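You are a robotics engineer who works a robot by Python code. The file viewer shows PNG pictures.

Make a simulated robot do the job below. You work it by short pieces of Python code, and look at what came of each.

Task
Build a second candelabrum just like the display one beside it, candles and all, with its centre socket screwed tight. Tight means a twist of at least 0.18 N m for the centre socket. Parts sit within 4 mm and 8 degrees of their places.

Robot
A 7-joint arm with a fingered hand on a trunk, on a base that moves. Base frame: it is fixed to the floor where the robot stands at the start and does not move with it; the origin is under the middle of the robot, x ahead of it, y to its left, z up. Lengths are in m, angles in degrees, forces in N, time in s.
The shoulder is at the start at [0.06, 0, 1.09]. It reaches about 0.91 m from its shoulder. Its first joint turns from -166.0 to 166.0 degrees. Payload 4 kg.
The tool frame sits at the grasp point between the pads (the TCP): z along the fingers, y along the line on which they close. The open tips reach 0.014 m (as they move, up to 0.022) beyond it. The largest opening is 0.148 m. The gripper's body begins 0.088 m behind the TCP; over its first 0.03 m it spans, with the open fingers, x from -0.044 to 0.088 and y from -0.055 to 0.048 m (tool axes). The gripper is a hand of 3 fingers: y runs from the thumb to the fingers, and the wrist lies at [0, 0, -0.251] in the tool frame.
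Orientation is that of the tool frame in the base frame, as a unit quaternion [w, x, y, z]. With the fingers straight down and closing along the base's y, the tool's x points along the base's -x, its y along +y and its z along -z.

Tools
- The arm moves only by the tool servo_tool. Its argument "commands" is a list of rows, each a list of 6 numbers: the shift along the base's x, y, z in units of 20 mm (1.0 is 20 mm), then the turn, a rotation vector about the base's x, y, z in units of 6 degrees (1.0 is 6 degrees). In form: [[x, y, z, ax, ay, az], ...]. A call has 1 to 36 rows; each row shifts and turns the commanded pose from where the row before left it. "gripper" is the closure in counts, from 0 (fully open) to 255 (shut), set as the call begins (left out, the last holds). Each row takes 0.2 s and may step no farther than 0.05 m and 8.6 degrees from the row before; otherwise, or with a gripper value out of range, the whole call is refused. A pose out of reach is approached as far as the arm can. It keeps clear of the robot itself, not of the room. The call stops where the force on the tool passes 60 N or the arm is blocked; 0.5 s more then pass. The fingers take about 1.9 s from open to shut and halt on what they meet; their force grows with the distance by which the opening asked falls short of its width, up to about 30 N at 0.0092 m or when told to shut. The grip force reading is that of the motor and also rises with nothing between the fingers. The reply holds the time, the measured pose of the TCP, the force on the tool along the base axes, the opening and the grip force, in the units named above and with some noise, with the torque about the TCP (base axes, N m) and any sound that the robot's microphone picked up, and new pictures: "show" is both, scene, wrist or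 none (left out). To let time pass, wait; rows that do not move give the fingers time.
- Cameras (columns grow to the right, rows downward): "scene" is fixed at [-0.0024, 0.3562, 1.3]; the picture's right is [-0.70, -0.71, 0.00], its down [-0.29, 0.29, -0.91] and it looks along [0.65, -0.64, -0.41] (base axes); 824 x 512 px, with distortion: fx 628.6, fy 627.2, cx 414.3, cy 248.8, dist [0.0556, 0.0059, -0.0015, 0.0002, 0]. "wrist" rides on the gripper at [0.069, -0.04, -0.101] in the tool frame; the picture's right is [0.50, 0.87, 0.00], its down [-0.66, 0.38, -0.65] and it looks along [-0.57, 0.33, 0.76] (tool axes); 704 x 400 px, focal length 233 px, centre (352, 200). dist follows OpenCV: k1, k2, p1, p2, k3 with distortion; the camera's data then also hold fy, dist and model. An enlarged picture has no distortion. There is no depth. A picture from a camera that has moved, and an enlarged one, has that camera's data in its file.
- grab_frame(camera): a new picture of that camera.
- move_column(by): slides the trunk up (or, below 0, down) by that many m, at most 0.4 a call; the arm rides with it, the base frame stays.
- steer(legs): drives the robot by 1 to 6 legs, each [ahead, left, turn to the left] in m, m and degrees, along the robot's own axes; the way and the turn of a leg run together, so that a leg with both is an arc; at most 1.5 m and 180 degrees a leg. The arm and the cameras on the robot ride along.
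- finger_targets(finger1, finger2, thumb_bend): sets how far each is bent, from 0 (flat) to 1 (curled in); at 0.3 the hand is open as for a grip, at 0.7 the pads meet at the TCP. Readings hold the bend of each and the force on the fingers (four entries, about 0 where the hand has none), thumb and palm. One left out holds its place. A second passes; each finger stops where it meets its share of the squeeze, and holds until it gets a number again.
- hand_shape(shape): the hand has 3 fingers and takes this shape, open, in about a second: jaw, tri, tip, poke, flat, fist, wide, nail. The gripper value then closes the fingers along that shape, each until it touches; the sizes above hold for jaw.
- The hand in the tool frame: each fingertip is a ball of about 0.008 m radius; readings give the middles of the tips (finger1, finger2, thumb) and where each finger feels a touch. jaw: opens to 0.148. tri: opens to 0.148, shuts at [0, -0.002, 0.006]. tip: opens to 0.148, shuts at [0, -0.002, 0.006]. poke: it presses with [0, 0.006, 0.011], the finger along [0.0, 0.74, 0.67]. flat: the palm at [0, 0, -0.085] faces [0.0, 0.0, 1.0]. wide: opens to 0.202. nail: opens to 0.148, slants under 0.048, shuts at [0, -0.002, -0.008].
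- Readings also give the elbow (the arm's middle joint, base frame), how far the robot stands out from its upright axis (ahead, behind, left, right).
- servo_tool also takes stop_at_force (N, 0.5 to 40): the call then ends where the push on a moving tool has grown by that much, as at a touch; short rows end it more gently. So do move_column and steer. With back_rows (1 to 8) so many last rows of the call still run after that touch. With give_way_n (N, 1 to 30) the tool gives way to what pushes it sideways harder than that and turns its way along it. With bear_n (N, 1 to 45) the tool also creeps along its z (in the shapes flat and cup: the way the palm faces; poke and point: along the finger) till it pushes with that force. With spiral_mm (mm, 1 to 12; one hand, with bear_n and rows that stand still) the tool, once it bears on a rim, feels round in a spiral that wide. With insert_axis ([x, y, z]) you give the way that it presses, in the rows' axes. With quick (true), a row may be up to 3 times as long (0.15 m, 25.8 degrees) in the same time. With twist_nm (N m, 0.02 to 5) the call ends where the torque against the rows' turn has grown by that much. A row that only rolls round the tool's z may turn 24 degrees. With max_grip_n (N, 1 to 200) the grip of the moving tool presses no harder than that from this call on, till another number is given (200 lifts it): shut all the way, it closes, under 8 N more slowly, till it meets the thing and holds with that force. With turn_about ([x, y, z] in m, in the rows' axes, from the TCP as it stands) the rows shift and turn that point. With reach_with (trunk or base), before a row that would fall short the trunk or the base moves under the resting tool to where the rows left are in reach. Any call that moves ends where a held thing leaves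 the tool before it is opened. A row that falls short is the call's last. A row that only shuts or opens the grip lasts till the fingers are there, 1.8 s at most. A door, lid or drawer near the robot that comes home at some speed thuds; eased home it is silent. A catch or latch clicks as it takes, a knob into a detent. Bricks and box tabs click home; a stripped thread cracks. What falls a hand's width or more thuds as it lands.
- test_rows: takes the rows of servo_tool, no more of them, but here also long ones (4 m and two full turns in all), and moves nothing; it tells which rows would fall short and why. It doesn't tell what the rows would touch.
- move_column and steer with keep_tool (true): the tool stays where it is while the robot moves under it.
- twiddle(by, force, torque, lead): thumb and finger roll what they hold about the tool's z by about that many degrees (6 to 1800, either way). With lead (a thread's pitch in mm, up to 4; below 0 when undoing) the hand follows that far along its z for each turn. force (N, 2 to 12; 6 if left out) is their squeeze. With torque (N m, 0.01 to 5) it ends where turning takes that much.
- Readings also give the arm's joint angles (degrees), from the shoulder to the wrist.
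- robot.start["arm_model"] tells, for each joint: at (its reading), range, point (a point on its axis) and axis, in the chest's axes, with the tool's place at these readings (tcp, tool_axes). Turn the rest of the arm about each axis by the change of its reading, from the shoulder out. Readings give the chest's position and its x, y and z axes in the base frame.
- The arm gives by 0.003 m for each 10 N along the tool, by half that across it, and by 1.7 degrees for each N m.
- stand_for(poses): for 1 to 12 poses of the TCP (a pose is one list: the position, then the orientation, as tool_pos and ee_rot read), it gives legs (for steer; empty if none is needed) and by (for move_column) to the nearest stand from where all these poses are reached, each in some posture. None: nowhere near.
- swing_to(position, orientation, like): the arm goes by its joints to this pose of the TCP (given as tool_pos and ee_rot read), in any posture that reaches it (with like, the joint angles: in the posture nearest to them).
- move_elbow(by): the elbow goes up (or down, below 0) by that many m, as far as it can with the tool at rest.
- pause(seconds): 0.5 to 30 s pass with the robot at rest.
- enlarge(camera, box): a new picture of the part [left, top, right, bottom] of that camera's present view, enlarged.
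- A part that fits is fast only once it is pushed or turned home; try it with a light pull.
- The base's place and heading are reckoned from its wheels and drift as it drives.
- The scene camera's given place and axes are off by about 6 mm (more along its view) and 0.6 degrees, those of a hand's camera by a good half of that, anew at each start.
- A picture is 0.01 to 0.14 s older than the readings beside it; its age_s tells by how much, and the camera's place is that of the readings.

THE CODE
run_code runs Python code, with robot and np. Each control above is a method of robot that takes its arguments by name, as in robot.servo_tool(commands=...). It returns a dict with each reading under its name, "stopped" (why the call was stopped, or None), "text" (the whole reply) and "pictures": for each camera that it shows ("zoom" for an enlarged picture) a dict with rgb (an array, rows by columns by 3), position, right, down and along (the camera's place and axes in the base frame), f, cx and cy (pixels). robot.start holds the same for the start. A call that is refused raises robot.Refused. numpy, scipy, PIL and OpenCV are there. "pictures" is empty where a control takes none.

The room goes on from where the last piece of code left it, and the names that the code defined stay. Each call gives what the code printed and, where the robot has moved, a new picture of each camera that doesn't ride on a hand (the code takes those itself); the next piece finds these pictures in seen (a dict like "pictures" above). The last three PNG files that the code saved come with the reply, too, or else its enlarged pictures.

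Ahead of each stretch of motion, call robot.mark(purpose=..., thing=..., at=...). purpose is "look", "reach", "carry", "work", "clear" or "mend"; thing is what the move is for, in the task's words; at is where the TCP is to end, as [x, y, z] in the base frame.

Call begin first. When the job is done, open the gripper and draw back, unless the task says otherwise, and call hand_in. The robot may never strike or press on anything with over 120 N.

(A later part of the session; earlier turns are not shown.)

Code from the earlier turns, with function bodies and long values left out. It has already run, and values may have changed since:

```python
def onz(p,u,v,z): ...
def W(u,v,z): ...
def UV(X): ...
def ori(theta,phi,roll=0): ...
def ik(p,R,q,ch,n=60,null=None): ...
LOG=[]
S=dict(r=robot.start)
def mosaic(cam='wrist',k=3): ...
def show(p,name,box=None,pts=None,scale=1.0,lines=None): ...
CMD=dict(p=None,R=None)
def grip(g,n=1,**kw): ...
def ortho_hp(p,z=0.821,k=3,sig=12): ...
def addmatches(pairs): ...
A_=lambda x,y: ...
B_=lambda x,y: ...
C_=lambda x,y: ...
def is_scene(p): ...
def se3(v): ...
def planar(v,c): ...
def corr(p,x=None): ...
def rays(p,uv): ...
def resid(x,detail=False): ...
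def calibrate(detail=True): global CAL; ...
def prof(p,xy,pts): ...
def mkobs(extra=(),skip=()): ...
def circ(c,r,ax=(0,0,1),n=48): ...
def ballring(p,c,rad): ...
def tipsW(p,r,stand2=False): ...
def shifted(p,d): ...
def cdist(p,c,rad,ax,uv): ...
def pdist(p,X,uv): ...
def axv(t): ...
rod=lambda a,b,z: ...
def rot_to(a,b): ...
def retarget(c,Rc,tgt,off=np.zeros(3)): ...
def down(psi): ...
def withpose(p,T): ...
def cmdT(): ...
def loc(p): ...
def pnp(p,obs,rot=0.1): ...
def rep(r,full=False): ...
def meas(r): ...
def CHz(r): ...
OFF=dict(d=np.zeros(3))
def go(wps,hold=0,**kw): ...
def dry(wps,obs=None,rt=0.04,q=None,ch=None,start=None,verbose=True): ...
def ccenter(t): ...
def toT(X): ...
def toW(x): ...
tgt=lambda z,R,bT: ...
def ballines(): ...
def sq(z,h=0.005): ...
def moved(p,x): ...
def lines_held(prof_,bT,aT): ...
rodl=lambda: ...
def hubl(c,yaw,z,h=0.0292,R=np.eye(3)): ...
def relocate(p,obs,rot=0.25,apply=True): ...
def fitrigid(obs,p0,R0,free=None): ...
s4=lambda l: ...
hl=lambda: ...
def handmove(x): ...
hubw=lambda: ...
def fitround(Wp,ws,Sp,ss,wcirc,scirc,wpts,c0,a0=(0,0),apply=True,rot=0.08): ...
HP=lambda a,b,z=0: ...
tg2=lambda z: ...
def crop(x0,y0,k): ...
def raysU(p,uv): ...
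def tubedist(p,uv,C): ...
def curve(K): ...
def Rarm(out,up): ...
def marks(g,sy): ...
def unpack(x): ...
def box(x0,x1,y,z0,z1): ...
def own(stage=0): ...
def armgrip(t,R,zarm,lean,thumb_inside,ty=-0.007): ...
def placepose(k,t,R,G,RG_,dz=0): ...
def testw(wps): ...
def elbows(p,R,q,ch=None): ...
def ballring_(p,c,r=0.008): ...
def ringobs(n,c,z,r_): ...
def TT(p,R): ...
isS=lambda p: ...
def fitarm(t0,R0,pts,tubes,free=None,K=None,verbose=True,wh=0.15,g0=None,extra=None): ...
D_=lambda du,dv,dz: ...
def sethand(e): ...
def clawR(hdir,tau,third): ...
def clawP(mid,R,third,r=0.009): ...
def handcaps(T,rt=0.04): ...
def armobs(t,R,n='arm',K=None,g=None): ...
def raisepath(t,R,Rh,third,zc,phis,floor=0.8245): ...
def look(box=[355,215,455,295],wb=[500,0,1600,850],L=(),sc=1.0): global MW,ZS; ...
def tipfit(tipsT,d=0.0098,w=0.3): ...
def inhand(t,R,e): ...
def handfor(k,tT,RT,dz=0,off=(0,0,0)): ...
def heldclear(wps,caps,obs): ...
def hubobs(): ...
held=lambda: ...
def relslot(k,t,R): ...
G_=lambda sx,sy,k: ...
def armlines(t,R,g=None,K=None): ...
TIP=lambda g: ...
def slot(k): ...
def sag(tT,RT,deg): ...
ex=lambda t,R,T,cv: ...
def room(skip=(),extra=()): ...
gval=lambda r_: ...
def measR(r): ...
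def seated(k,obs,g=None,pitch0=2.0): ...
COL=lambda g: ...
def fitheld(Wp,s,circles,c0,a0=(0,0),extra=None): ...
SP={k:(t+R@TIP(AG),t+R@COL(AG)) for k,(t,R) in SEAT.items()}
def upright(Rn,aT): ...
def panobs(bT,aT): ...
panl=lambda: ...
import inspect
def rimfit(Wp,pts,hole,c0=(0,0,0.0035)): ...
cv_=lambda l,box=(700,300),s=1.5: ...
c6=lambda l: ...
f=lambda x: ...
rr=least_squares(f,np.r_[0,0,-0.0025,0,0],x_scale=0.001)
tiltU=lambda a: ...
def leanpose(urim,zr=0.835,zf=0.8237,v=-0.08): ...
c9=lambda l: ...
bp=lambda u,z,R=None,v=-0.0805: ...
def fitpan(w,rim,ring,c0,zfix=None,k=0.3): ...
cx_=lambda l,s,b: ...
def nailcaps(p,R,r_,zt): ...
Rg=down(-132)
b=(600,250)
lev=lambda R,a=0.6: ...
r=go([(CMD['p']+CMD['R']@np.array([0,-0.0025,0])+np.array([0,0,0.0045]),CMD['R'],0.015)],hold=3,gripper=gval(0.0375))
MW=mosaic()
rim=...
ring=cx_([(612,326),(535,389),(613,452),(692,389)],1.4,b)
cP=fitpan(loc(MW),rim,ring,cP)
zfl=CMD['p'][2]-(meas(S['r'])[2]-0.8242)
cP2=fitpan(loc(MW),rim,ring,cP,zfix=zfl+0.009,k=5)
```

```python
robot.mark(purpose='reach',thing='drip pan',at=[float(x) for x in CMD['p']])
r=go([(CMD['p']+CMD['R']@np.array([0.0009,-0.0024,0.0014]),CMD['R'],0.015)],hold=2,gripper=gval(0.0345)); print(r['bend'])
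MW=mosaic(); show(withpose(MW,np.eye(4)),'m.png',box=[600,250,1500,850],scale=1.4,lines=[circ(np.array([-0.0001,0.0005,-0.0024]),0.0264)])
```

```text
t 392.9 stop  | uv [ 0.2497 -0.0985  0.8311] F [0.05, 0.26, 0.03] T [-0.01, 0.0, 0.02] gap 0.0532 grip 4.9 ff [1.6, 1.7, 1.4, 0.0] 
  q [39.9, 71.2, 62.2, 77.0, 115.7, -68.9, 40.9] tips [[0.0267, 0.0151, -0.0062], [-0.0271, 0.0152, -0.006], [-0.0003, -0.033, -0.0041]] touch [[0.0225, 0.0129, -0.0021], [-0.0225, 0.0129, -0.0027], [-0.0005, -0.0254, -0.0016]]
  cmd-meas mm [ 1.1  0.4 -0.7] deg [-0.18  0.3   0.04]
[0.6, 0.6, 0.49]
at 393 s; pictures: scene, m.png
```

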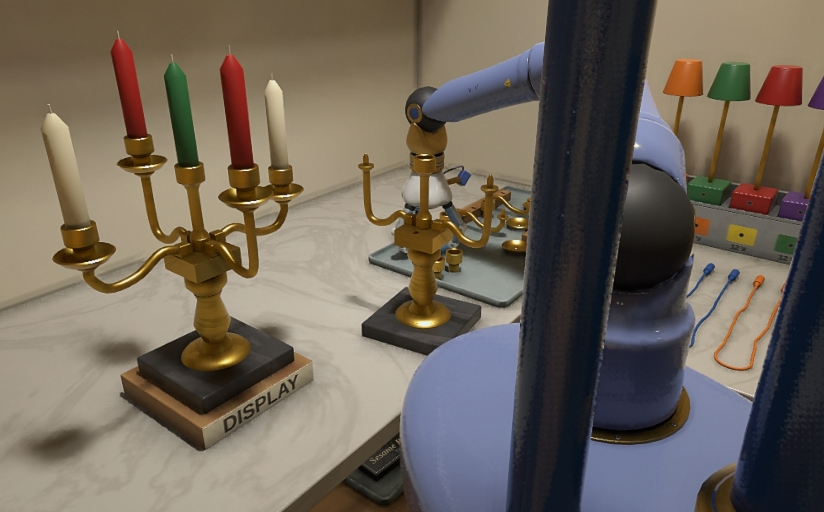

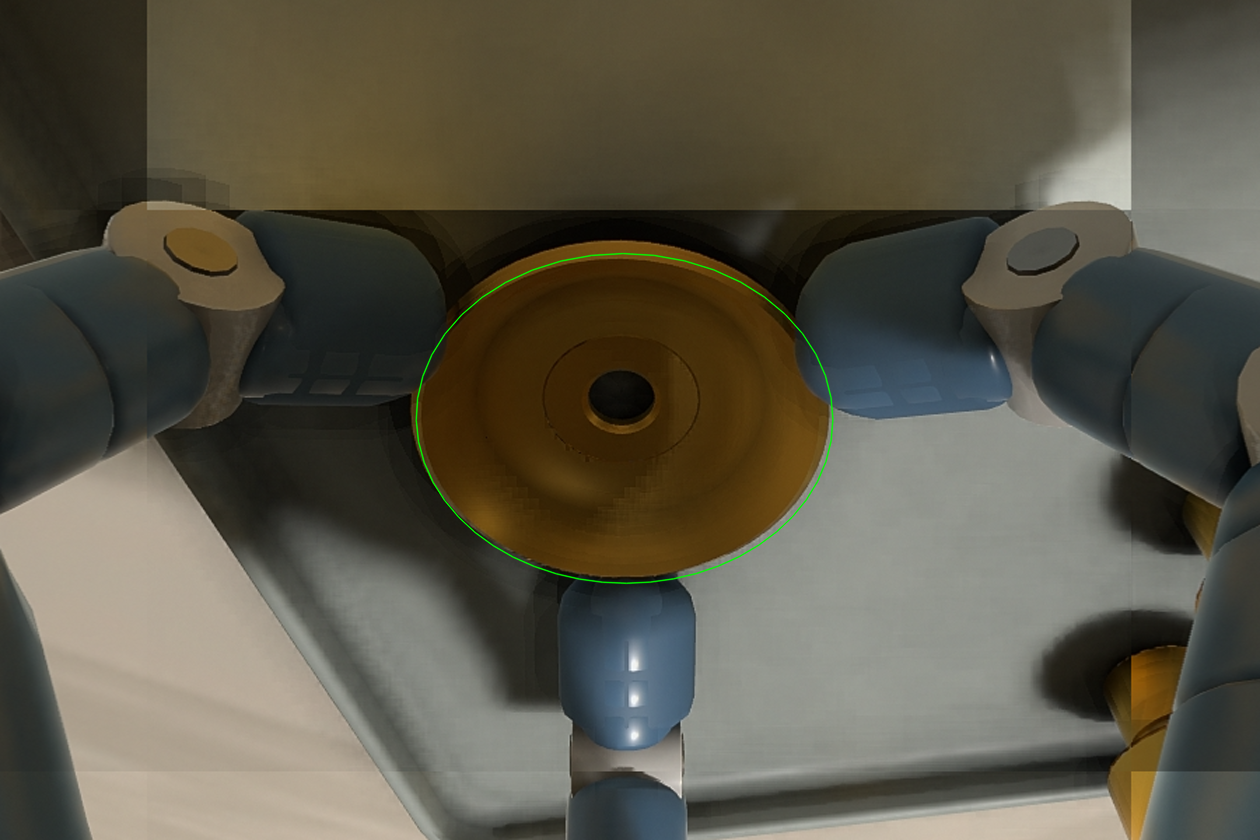

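```python
r=go([(CMD['p']+np.array([0,0,0.0018]),lev(CMD['R'],0.6),0.015)],hold=2,gripper=gval(0.0375)); print(r['bend'])
MW=mosaic(); show(withpose(MW,np.eye(4)),'m0.png',box=[600,250,1500,850],scale=1.4,lines=[circ(np.array([-0.0001,0.0005,-0.0007]),0.0264)])
print(meas(r)[2])
```

```text
t 394.2 stop  | uv [ 0.2493 -0.0978  0.8319] F [-0.04, 0.37, -0.24] T [0.06, 0.01, 0.02] gap 0.0582 grip 0.1 ff [0.0, 0.0, 0.0, 0.1] 
  q [40.2, 70.8, 62.3, 77.8, 115.5, -68.4, 41.4] tips [[0.0331, 0.018, -0.0024], [-0.0319, 0.0186, -0.0024], [-0.0005, -0.0367, -0.0007]] touch None
  cmd-meas mm [2.2 0.1 0.1] deg [-0.25  0.45 -0.04]
[0.56, 0.56, 0.47]
0.8325969358066398
at 394 s; pictures: scene, m0.png
```

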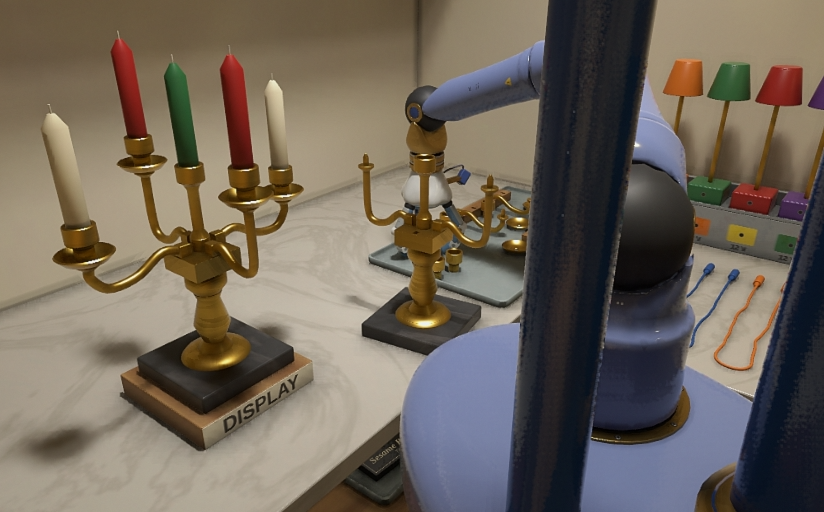

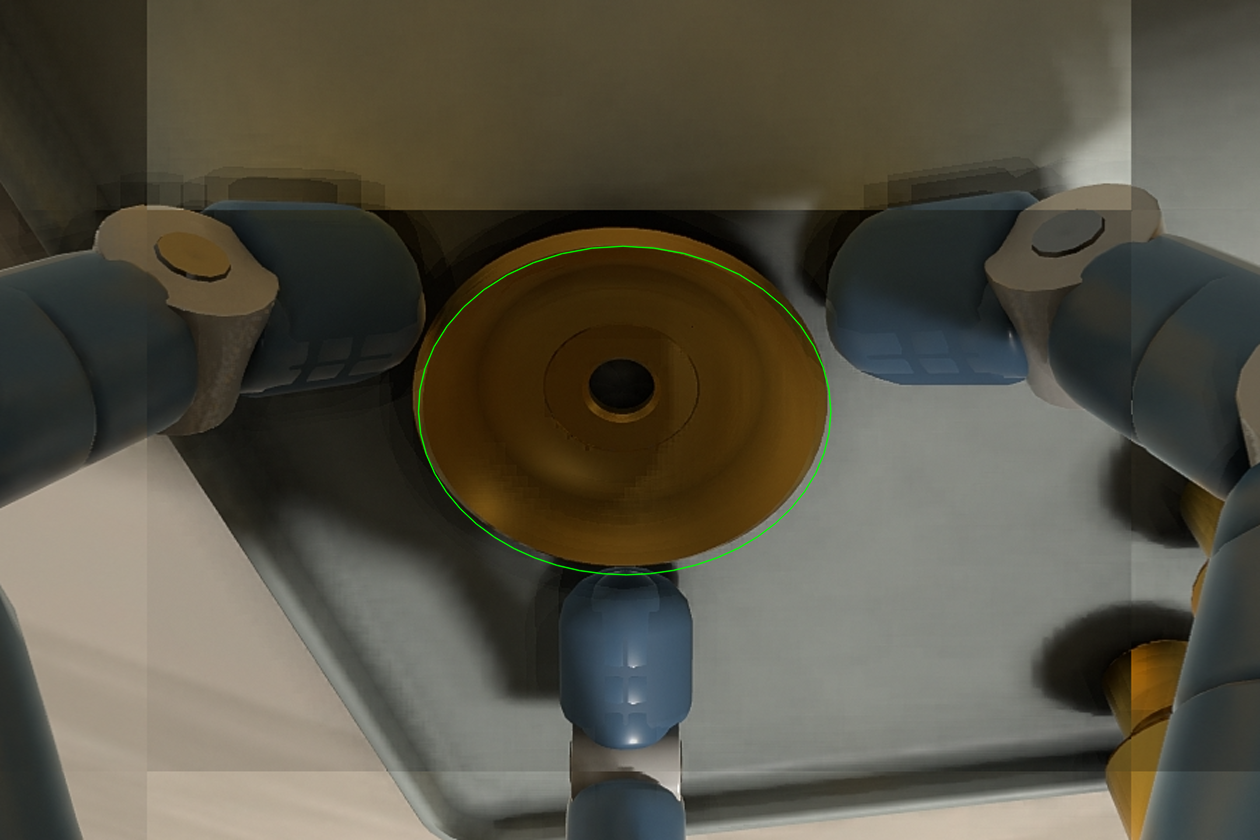

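```python
r=grip(gval(0.026),n=7,max_grip_n=7); print(r['bend'])
def notch(r):
    tp=np.array(r['fingertips']); t=r.get('touch') or [None]*3
    for a,b_ in zip(tp,t):
        print('  tip r %.1f z %.1f'%(np.hypot(*a[:2])*1e3,a[2]*1e3),'touch', None if b_ is None else 'r %.1f z %.1f  angle %.0f'%(np.hypot(*b_[:2])*1e3,b_[2]*1e3,np.degrees(np.arctan2(a[2]-b_[2],np.hypot(*a[:2])-np.hypot(*b_[:2])))))
notch(r)
MW=mosaic(); show(withpose(MW,np.eye(4)),'m.png',box=[600,250,1500,850],scale=1.4,lines=[circ(np.array([-0.0001,0.0005,-0.0007]),0.0264)])
```

```text
t 396.1 stop  | uv [ 0.2492 -0.0978  0.832 ] F [-0.01, 0.05, 0.2] T [0.03, -0.02, 0.03] gap 0.0457 grip 7.2 ff [6.9, 6.3, 4.6, 0.0] 
  q [40.2, 70.7, 62.3, 77.8, 115.5, -68.4, 41.5] tips [[0.0261, 0.0142, -0.0077], [-0.0258, 0.0142, -0.0078], [-0.0009, -0.0305, -0.0074]] touch [[0.0195, 0.0128, -0.0007], [-0.021, 0.0117, -0.0013], [-0.0049, -0.0272, 0.0007]]
[0.63, 0.63, 0.5]
  tip r 29.7 z -7.7 touch r 23.3 z -0.7  angle -48
  tip r 29.4 z -7.8 touch r 24.0 z -1.3  angle -50
  tip r 30.5 z -7.4 touch r 27.6 z 0.7  angle -70
at 396 s; pictures: scene, m.png
```

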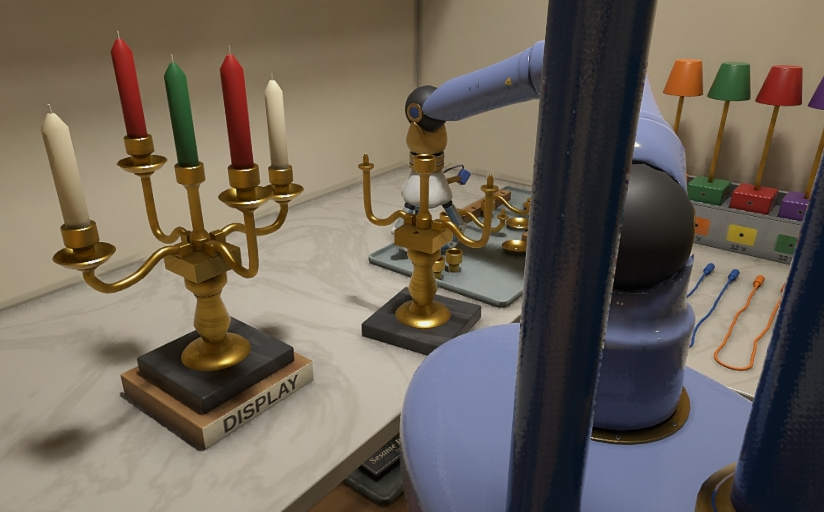

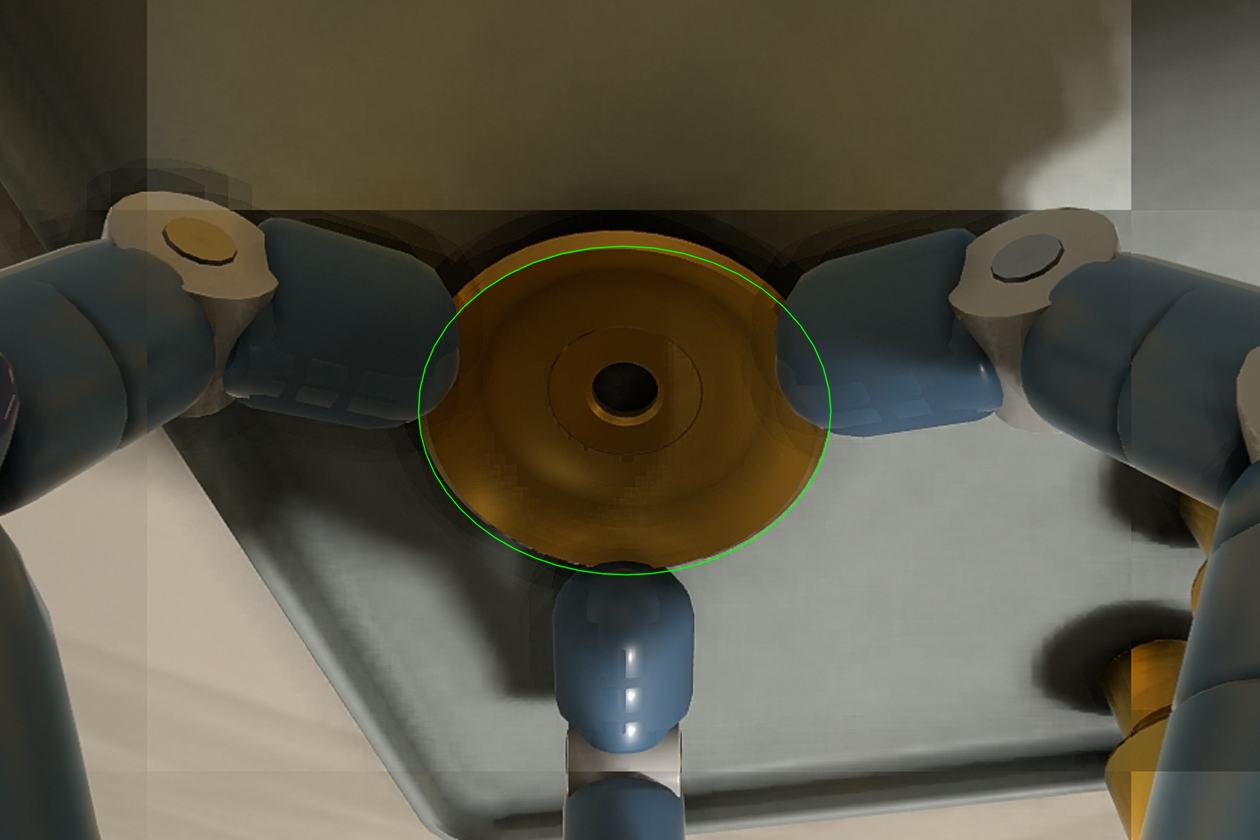

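```python
pA=CMD['p'].copy()
r=go([(CMD['p']+np.array([0,0,-0.003]),lev(CMD['R'],-1.4),0.01)],hold=2); notch(r)
MW=mosaic(); show(withpose(MW,np.eye(4)),'m.png',box=[600,250,1500,850],scale=1.4,lines=[circ(np.array([-0.0001,0.0005,-0.0007]),0.0264)])
```

```text
t 397.6 stop  | uv [ 0.25   -0.0966  0.8314] F [-0.01, -1.0, 3.46] T [-0.04, 0.0, -0.01] gap 0.0455 grip 6.6 ff [7.5, 8.8, 7.3, 0.0] 
  q [39.8, 71.3, 62.3, 76.6, 116.2, -69.3, 40.5] tips [[0.0244, 0.0141, -0.0081], [-0.0258, 0.0142, -0.0078], [0.0002, -0.0309, -0.0082]] touch [[0.0199, 0.0126, -0.0018], [-0.0214, 0.0116, -0.0019], [-0.0015, -0.0258, -0.0019]]
  cmd-meas mm [ 1.9 -0.7 -2.5] deg [-0.33 -0.29  0.  ]
  tip r 28.2 z -8.1 touch r 23.6 z -1.8  angle -54
  tip r 29.4 z -7.8 touch r 24.3 z -1.9  angle -49
  tip r 30.9 z -8.2 touch r 25.8 z -1.9  angle -51
at 398 s; pictures: scene, m.png
```

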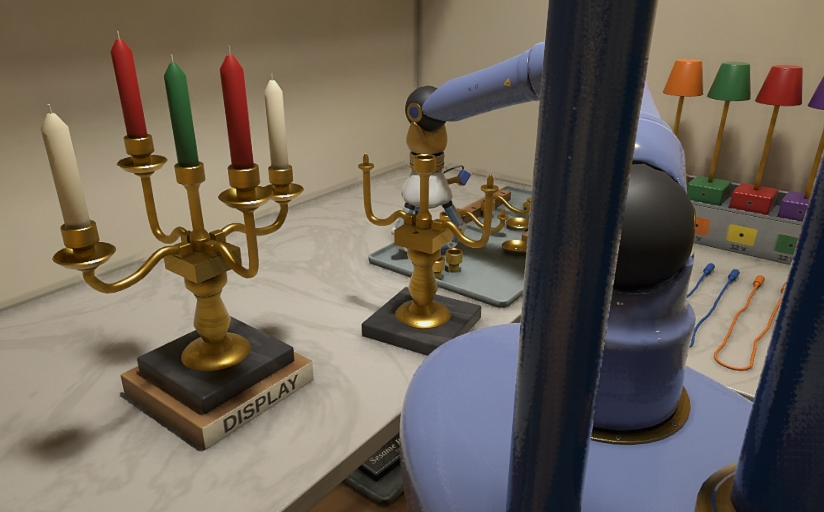

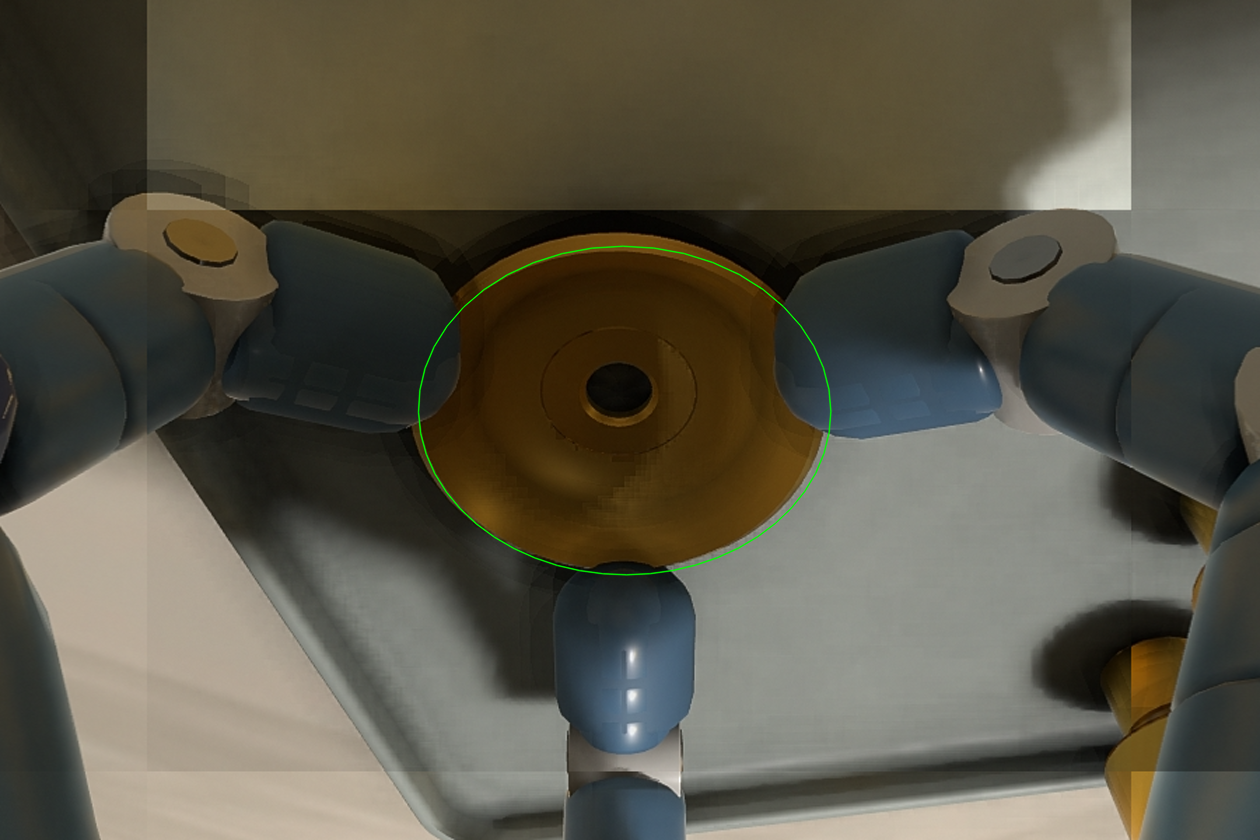

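```python
cT=np.array([0.0005,-0.0005,-0.0015]); Rb=down(-95)
hov=SP[0][0]+np.array([0,0,0.008+0.0095])-Rb@cT
robot.mark(purpose='carry',thing='drip pan to the back high arm',at=[float(x) for x in hov])
OFF['d']=np.array([0.0017,-0.0005,-0.0003])
r=go([(CMD['p']+np.array([0,0,0.025]),Rg,0.06)]); notch(r)
MW=mosaic(); show(withpose(MW,np.eye(4)),'m.png',box=[600,250,1500,850],scale=1.4,lines=[circ(cT,0.0264)])
wps=[(W(0.245,-0.05,1.00),down(-115),0.22,0.05),(W(0.225,0.05,1.11),Rb,0.2,0.04),(hov+np.array([0,0,0.012]),Rb,0.12,0.01),(hov,Rb,0.06)]
dry(wps,room(),rt=0.045); heldclear(wps,panobs(cT+np.array([0,0,0.008]),np.array([0,0,-1.])),room())
```

```text
t 398.7 stop  | uv [ 0.2485 -0.0966  0.8545] F [-1.0, 0.2, -0.1] T [0.01, -0.01, 0.0] gap 0.0453 grip 7.1 ff [6.9, 8.5, 6.2, 0.0] 
  q [40.3, 69.1, 63.5, 76.8, 117.8, -71.2, 40.1] tips [[0.0244, 0.0141, -0.0081], [-0.0258, 0.0142, -0.0078], [0.0002, -0.0309, -0.0082]] touch [[0.0201, 0.0135, -0.0009], [-0.0207, 0.0111, -0.0022], [-0.003, -0.026, -0.0012]]
  cmd-meas mm [ 2.5 -1.  -0.9] deg [-0.12  0.03 -0.09]
  tip r 28.2 z -8.1 touch r 24.2 z -0.9  angle -61
  tip r 29.4 z -7.8 touch r 23.5 z -2.2  angle -43
  tip r 30.9 z -8.2 touch r 26.2 z -1.2  angle -56
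rows 14 ikerr 0.0000 clear 0.0202 ('f2', 'B') q_end [ 48.  43.  94. 101. 137. -85.  28.] elbow [-0.118  0.02   1.338] margin [116.  50.  53.  46.  27.  24. 133.] maxstep 4.0
 test: every row is in reach
 held clear (np.float64(0.0077), 'pan', 'B')
at 399 s; pictures: scene, m.png
```

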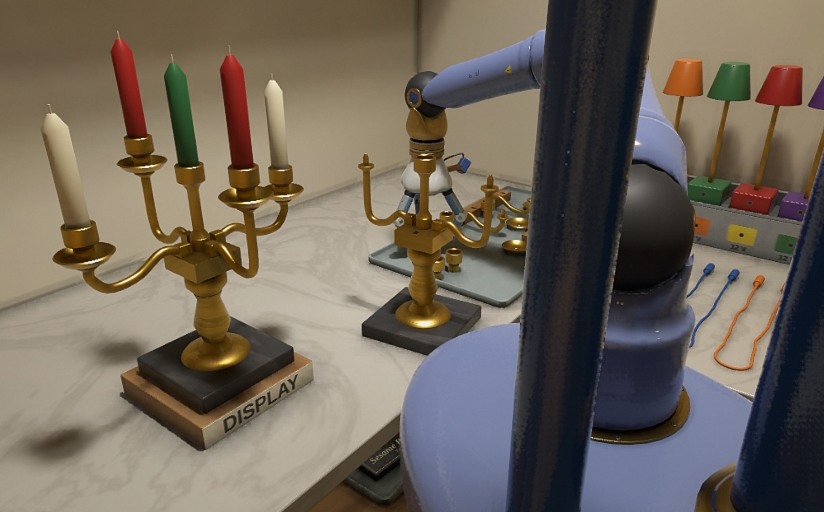

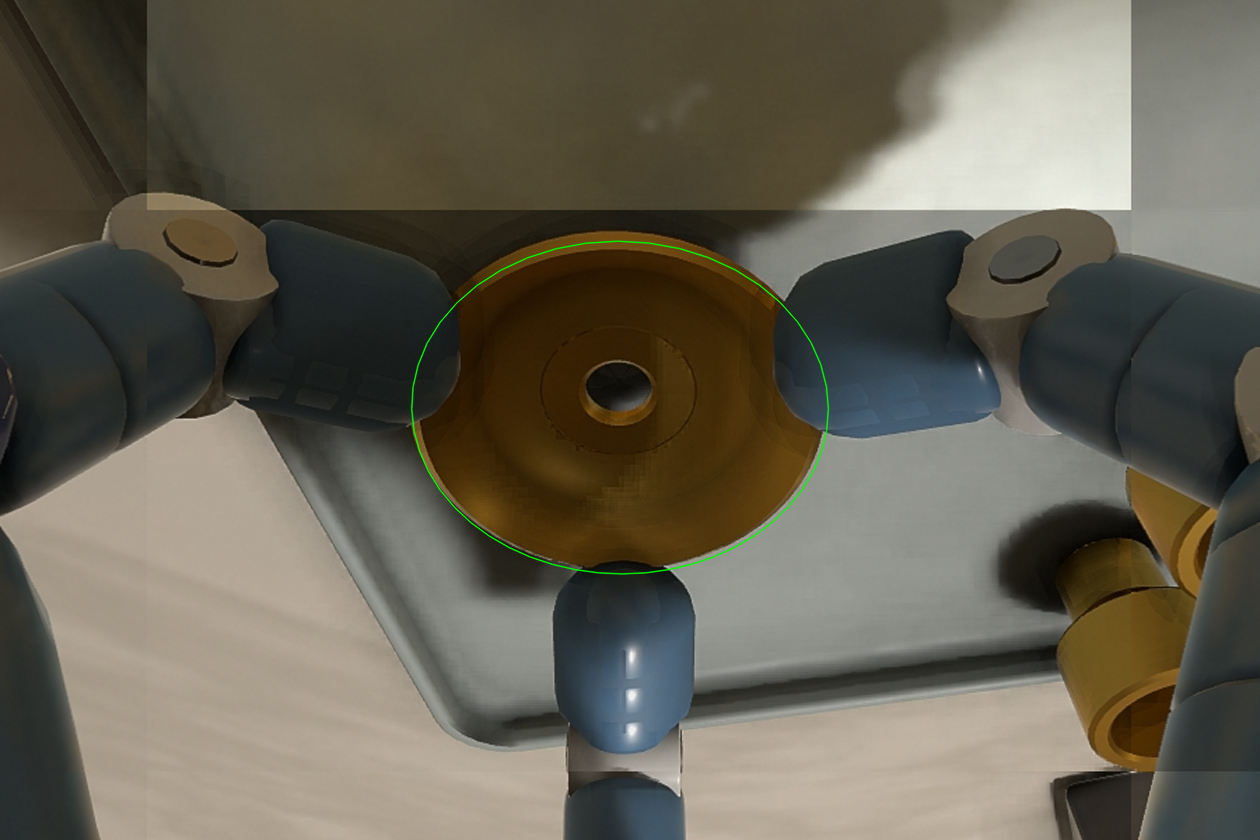

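```python
r=go(wps); notch(r)
def panlines(cT): return [circ(toW(cT),0.0264),circ(toW(cT+np.array([0,0,0.0095])),0.0105)]
spl=lambda k:[circ(SP[k][1],0.0111),np.array([SP[k][1],SP[k][0]])]
MW,ZS=look(box=[335,120,405,180],wb=[600,250,1500,850],sc=1.4,L=panlines(cT)+spl(0))
```

```text
t 402.0 stop  | uv [0.1865 0.1274 1.0823] F [0.0, -0.7, 0.6] T [0.01, 0.0, 0.06] gap 0.0452 grip 6.9 ff [6.7, 7.9, 5.8, 0.1] 
  q [47.9, 43.6, 94.0, 101.2, 136.4, -84.9, 29.4] tips [[0.0244, 0.0141, -0.0081], [-0.0258, 0.0142, -0.0078], [0.0002, -0.0309, -0.0082]] touch [[0.0199, 0.0131, -0.0007], [-0.0212, 0.0111, -0.0017], [-0.0027, -0.0266, -0.001]]
  cmd-meas mm [ 2.5 -0.4  1. ] deg [-0.17  0.25 -0.44]
  tip r 28.2 z -8.1 touch r 23.8 z -0.7  angle -60
  tip r 29.4 z -7.8 touch r 23.9 z -1.7  angle -48
  tip r 30.9 z -8.2 touch r 26.7 z -1.0  angle -60
at 402 s; pictures: scene, m.png, z.png
```

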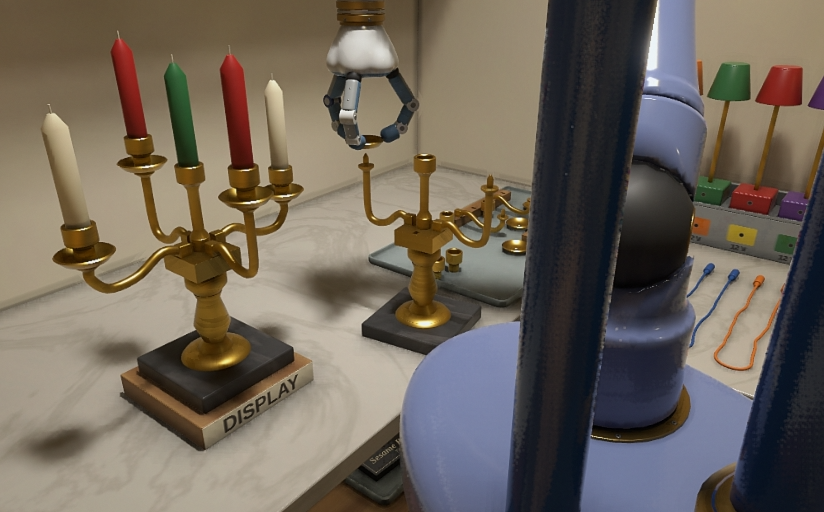

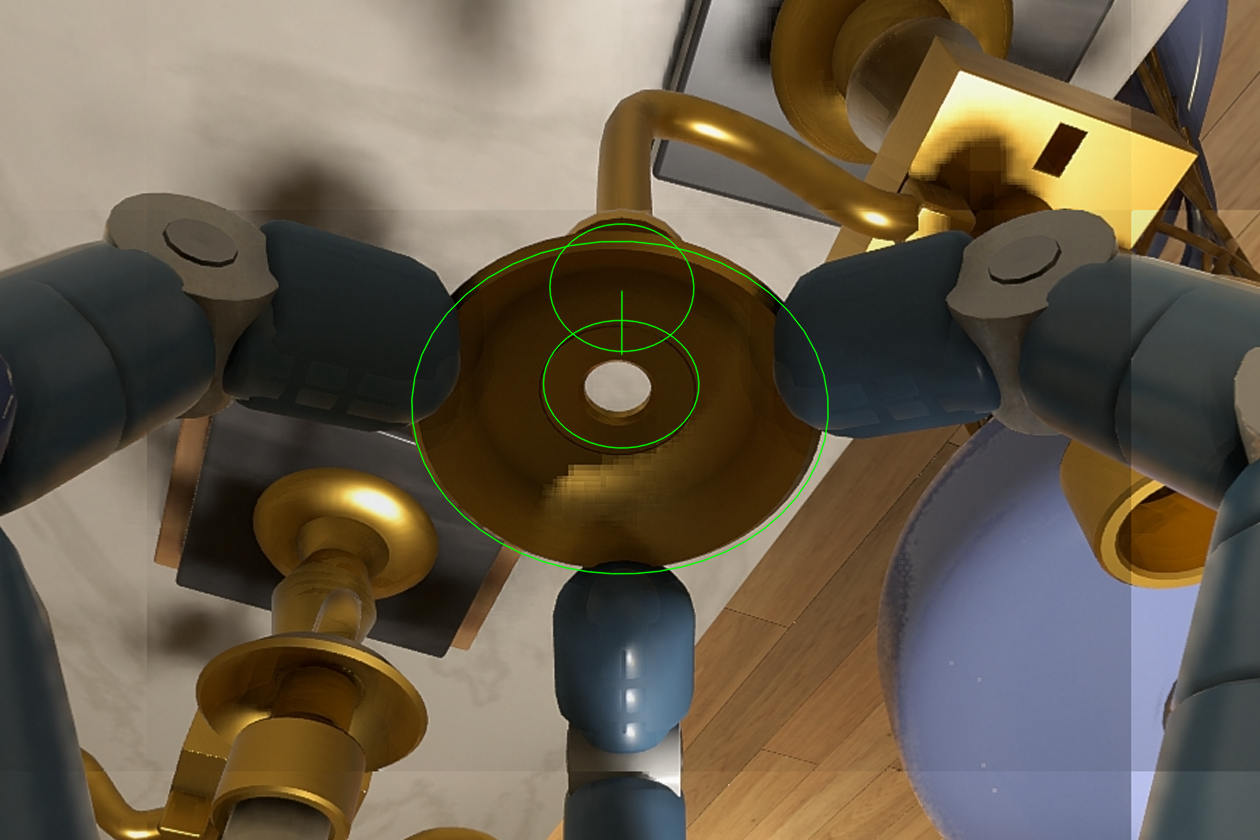

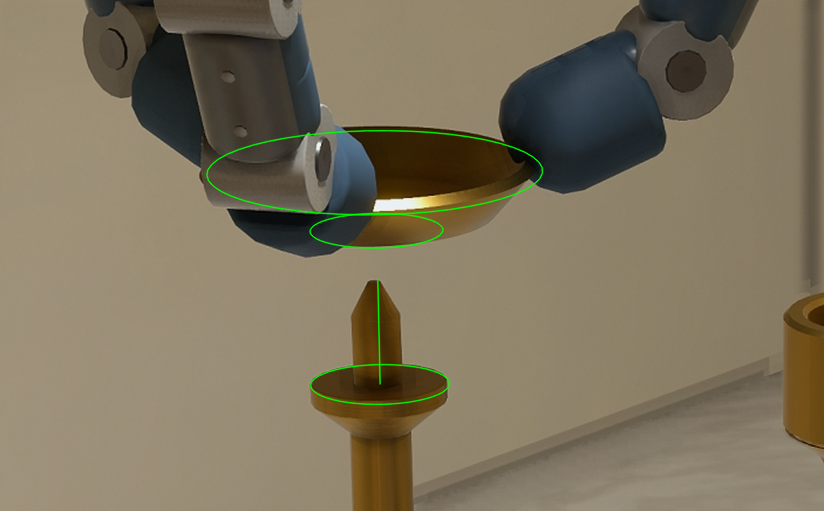

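```python
dn=SP[0][1]+np.array([0,0,0.0095-0.001])-Rb@cT
r=go([(dn,Rb,0.025)],stop_at_force=2.5); notch(r); print(r['force'])
MW,ZS=look(box=[335,125,405,185],wb=[600,250,1500,850],sc=1.4,L=panlines(cT)+spl(0))
```

```text
t 404.0 stop stopped in row 6: the force on the tool changed by as much as was asked; the commanded pos | uv [0.1875 0.1264 1.0576] F [-0.3, 0.2, 1.4] T [-0.03, 0.02, -0.02] gap 0.0456 grip 6.9 ff [7.6, 8.2, 6.4, 0.0] 
  q [47.5, 45.4, 92.5, 104.1, 134.2, -82.1, 30.9] tips [[0.0244, 0.0141, -0.0081], [-0.0258, 0.0142, -0.0078], [0.0002, -0.0309, -0.0082]] touch [[0.02, 0.0128, -0.0019], [-0.0217, 0.0109, -0.0024], [-0.0031, -0.0267, -0.0004]]
  stopped at [0.1898 0.1259 1.0571] short of the end by mm [ 0.  -0.  -0.4]
  tip r 28.2 z -8.1 touch r 23.7 z -1.9  angle -54
  tip r 29.4 z -7.8 touch r 24.3 z -2.4  angle -46
  tip r 30.9 z -8.2 touch r 26.9 z -0.4  angle -63
[-0.3, 0.2, 1.4]
at 404 s; pictures: scene, m.png, z.png
```

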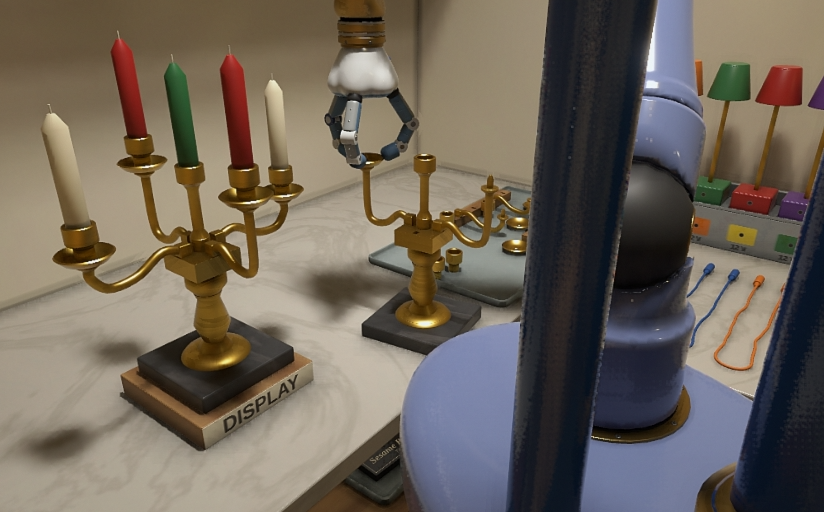

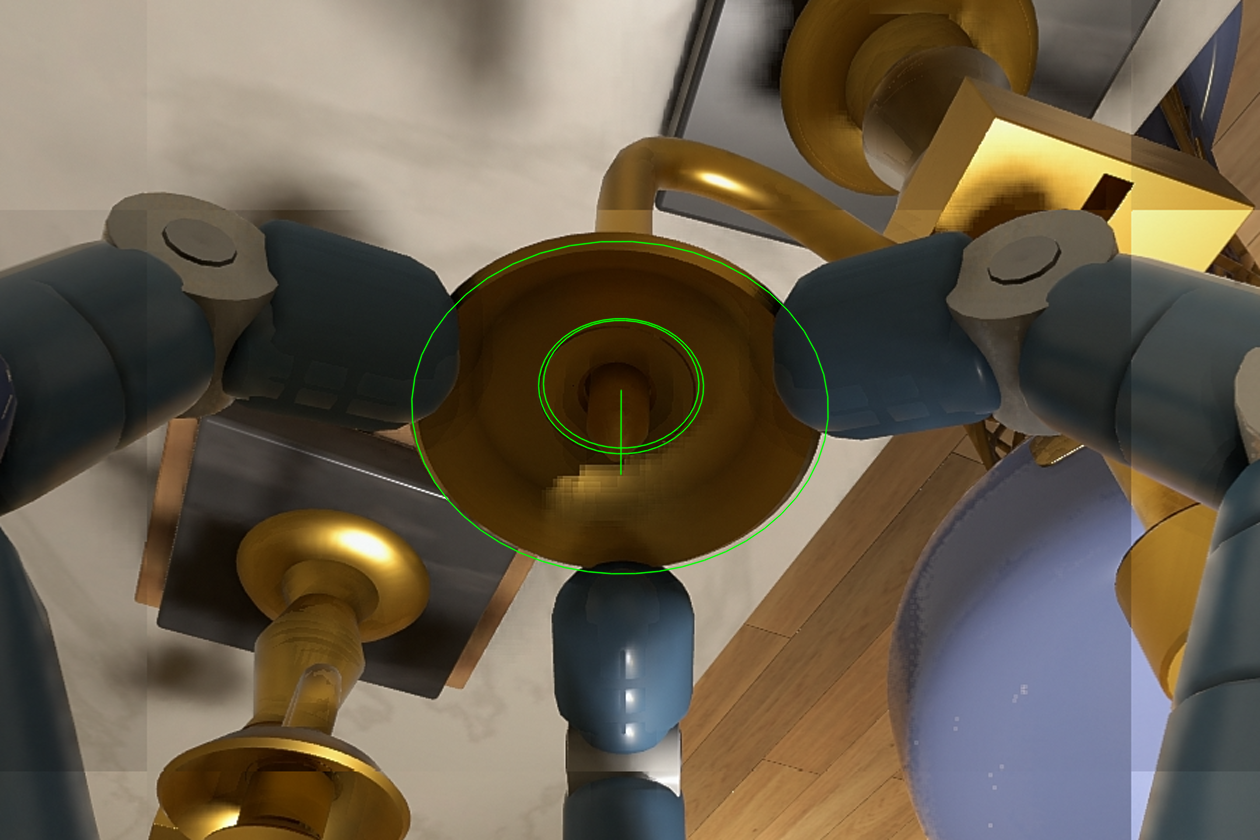

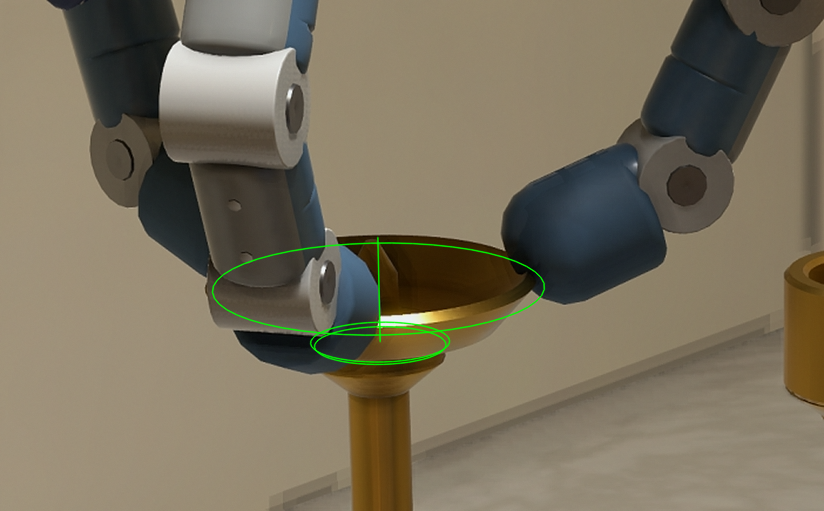

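```python
r=S['r']; print(r['stands out'],r['robot x, y, heading'],r['chest position'],r['trunk travel left (down, up)'])
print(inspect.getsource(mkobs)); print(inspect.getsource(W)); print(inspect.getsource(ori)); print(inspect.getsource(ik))
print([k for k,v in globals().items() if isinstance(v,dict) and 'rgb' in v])
x,y,h=r['robot x, y, heading']; print('axis uv',UV(np.array([x,y,0])),'scene cam uv',UV(np.array(ZS['position'])))
show(loc(MW),'m.png',scale=0.7)
```

```text
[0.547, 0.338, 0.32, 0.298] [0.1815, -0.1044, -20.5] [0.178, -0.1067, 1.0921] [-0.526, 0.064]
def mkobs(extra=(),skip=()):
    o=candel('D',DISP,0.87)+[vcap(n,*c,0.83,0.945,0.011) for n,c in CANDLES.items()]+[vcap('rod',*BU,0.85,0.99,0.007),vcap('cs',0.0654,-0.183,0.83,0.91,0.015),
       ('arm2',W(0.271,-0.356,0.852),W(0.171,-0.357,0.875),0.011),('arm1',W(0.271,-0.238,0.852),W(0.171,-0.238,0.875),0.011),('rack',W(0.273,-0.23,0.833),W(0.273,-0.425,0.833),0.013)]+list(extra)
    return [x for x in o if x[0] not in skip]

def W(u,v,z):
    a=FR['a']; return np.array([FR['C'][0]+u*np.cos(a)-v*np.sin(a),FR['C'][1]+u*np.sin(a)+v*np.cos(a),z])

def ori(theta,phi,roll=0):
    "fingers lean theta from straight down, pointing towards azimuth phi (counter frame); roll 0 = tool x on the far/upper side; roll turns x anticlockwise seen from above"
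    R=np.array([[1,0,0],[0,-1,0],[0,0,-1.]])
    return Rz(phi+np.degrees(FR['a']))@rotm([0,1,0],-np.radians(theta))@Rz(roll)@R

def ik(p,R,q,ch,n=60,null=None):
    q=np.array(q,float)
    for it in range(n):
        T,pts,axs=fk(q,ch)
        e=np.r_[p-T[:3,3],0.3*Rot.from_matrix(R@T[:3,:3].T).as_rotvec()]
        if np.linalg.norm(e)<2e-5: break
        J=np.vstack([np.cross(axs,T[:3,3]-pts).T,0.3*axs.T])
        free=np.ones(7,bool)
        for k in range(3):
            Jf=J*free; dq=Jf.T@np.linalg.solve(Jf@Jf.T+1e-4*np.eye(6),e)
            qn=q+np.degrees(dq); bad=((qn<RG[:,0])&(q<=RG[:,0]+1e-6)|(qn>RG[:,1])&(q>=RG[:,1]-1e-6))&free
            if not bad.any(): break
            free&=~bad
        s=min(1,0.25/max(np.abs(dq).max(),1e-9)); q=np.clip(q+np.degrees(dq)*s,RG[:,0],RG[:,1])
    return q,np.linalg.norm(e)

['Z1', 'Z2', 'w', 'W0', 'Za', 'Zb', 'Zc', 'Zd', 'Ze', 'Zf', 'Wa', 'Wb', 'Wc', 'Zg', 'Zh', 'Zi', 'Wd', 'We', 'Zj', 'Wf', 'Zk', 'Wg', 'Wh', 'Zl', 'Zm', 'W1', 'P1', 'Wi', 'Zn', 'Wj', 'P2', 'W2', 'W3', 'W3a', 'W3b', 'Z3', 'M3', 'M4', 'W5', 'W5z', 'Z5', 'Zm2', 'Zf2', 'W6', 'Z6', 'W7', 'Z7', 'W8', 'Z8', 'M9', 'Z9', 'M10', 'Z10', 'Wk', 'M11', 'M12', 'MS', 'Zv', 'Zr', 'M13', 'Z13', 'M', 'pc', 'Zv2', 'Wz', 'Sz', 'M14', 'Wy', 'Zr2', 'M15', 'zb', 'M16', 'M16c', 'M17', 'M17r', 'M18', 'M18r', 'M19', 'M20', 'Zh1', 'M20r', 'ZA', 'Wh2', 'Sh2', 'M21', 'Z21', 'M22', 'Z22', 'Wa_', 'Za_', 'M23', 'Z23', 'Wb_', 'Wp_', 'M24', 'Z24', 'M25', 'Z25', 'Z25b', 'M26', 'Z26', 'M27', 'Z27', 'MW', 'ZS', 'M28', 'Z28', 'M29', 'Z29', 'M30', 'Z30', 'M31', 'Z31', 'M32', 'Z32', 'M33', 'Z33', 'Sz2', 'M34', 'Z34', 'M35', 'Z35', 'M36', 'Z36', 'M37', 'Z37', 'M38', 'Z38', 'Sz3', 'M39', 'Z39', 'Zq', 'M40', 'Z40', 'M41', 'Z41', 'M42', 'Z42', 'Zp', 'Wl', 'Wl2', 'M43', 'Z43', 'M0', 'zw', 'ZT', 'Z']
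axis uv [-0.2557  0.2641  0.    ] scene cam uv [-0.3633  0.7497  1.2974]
at 404 s; pictures: m.png
```

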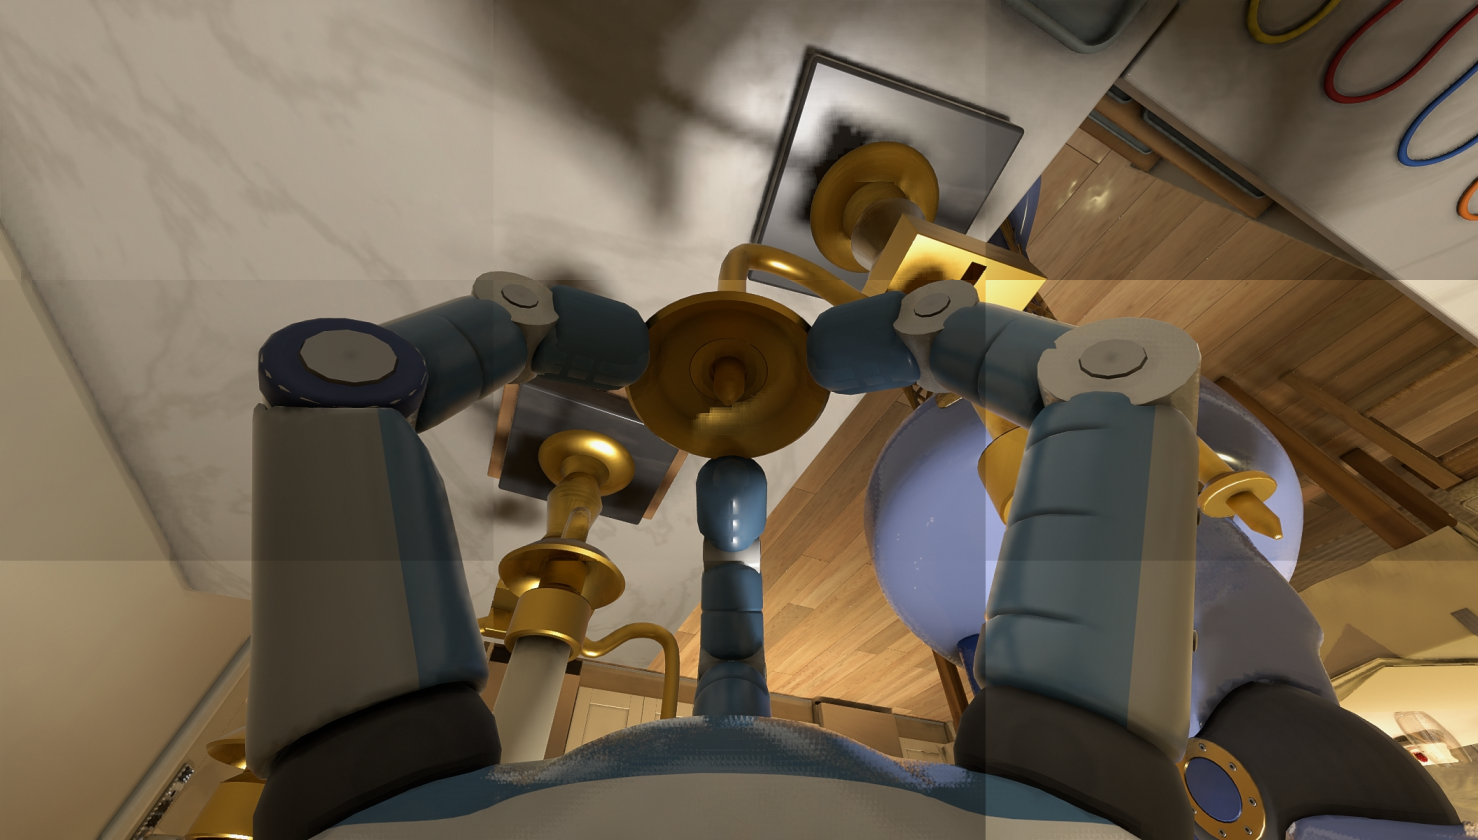

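```python
w=loc(MW)
for z in (0.80,0.82): print('table edge',z,[UV(onz(w,p[0]/0.7,p[1]/0.7,z))[:2].round(3) for p in [(1125,75),(1300,202),(1478,330)]])
for z in (0.70,0.75,0.8,0.85): print('platform',z,[UV(onz(w,p[0]/0.7,p[1]/0.7,z))[:2].round(3) for p in [(866,510),(890,430),(940,395),(880,590),(940,650),(1230,385),(1290,460),(1303,520)]])
sc=corr(robot.grab_frame(camera='scene')['pictures']['scene'])
for z in (0.70,0.75,0.8,0.85): print('platform scene',z,[UV(onz(sc,p[0],p[1],z))[:2].round(3) for p in [(402,420),(420,360),(470,332),(520,322),(700,378),(750,400),(420,500)]])
print('leg foot',UV(onz(w,1190/0.7,380/0.7,0.0)), UV(onz(w,1290/0.7,372/0.7,0.0)))
print(robot.start['text'][:900] if 'text' in robot.start else list(robot.start))
for r_,p_,R_ in LOG[::12]: print(r_['time_s'],r_['stands out'],r_['robot x, y, heading'])
```

```text
table edge 0.8 [array([-0.007, -0.009]), array([-0.184, -0.011]), array([-0.435, -0.014])]
table edge 0.82 [array([ 0.006, -0.005]), array([-0.161, -0.007]), array([-0.398, -0.01 ])]
platform 0.7 [array([-0.197,  0.501]), array([-0.131,  0.354]), array([-0.151,  0.282]), array([-0.352,  0.681]), array([-0.614,  0.83 ]), array([-0.451,  0.126]), array([-0.655,  0.172]), array([-0.818,  0.241])]
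platform 0.75 [array([-0.151,  0.452]), array([-0.093,  0.321]), array([-0.111,  0.257]), array([-0.289,  0.613]), array([-0.523,  0.745]), array([-0.378,  0.119]), array([-0.559,  0.159]), array([-0.704,  0.221])]
platform 0.8 [array([-0.106,  0.404]), array([-0.054,  0.288]), array([-0.07 ,  0.232]), array([-0.227,  0.544]), array([-0.432,  0.661]), array([-0.304,  0.111]), array([-0.464,  0.146]), array([-0.591,  0.2  ])]
platform 0.85 [array([-0.06 ,  0.355]), array([-0.016,  0.256]), array([-0.029,  0.208]), array([-0.164,  0.476]), array([-0.341,  0.576]), array([-0.231,  0.103]), array([-0.368,  0.133]), array([-0.477,  0.18 ])]
platform scene 0.7 [array([0.088, 0.178]), array([0.158, 0.04 ]), array([ 0.139, -0.085]), array([ 0.085, -0.172]), array([-0.221, -0.194]), array([-0.294, -0.182]), array([-0.021,  0.28 ])]
platform scene 0.75 [array([0.05 , 0.226]), array([0.114, 0.1  ]), array([ 0.097, -0.015]), array([ 0.048, -0.094]), array([-0.233, -0.115]), array([-0.3  , -0.104]), array([-0.05,  0.32])]
platform scene 0.8 [array([0.012, 0.273]), array([0.07 , 0.159]), array([0.055, 0.054]), array([ 0.01 , -0.017]), array([-0.245, -0.036]), array([-0.306, -0.026]), array([-0.079,  0.359])]
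platform scene 0.85 [array([-0.026,  0.321]), array([0.027, 0.218]), array([0.013, 0.124]), array([-0.027,  0.06 ]), array([-0.257,  0.043]), array([-0.312,  0.052]), array([-0.107,  0.398])]
leg foot [-1.3531  0.2744  0.    ] [-1.59    0.1326  0.    ]
time_s: 0.0
tool_pos: [0.1843, -0.266, 1.0995]
ee_rot: [0.0, 0.001, 1.0, -0.001]
force: [0.1, -1.1, 0.3]
wrist_torque: [-0.02, -0.02, 0.02]
finger_gap: 0.148
grip_force: 0.2
shape: jaw
bend: [0.3, 0.3, 0.3]
finger forces: [0.1, 0.0, 0.0, 0.0, 0.0, 0.0]
fingertips: [[0.0714, 0.0407, 0.0057], [-0.0715, 0.0411, 0.0061], [-0.0004, -0.0815, 0.006]]
joint angles: [-30.5, -44.3, -61.0, 120.0, -37.8, 86.3, -108.8]
elbow: [-0.1154, -0.1413, 1.3435]
trunk travel left (down, up): [-0.525, 0.065]
robot x, y, heading: [-0.0008, 0.0041, 0.0]
stands out: [0.267, 0.285, 0.31, 0.357]
chest position: [0.0001, 0.0, 1.0902]
chest axes: [[1.0, 0.0, 0.0001], [0.0, 1.0, 0.0], [-0.0001, 0.0, 1.0]]
2.1 [0.267, 0.334, 0.31, 0.357] [0.048, -0.0318, -37.6]
23.8 [0.751, 0.332, 0.47, 0.301] [0.1295, -0.093, -20.3]
53.7 [0.433, 0.338, 0.32, 0.407] [0.1815, -0.1044, -20.5]
78.9 [0.741, 0.338, 0.32, 0.298] [0.1815, -0.1044, -20.5]
99.3 [0.468, 0.338, 0.32, 0.298] [0.1815, -0.1044, -20.5]
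236.8 [0.445, 0.338, 0.32, 0.298] [0.1815, -0.1044, -20.5]
257.6 [0.649, 0.338, 0.32, 0.298] [0.1815, -0.1044, -20.5]
276.5 [0.408, 0.338, 0.32, 0.337] [0.1815, -0.1044, -20.5]
298.6 [0.526, 0.338, 0.32, 0.298] [0.1815, -0.1044, -20.5]
322.1 [0.61, 0.338, 0.32, 0.366] [0.1815, -0.1044, -20.5]
342.5 [0.575, 0.338, 0.32, 0.298] [0.1815, -0.1044, -20.5]
360.7 [0.61, 0.338, 0.32, 0.298] [0.1815, -0.1044, -20.5]
386.9 [0.695, 0.338, 0.32, 0.298] [0.1815, -0.1044, -20.5]
at 404 s; pictures: none, as the robot has not moved
```

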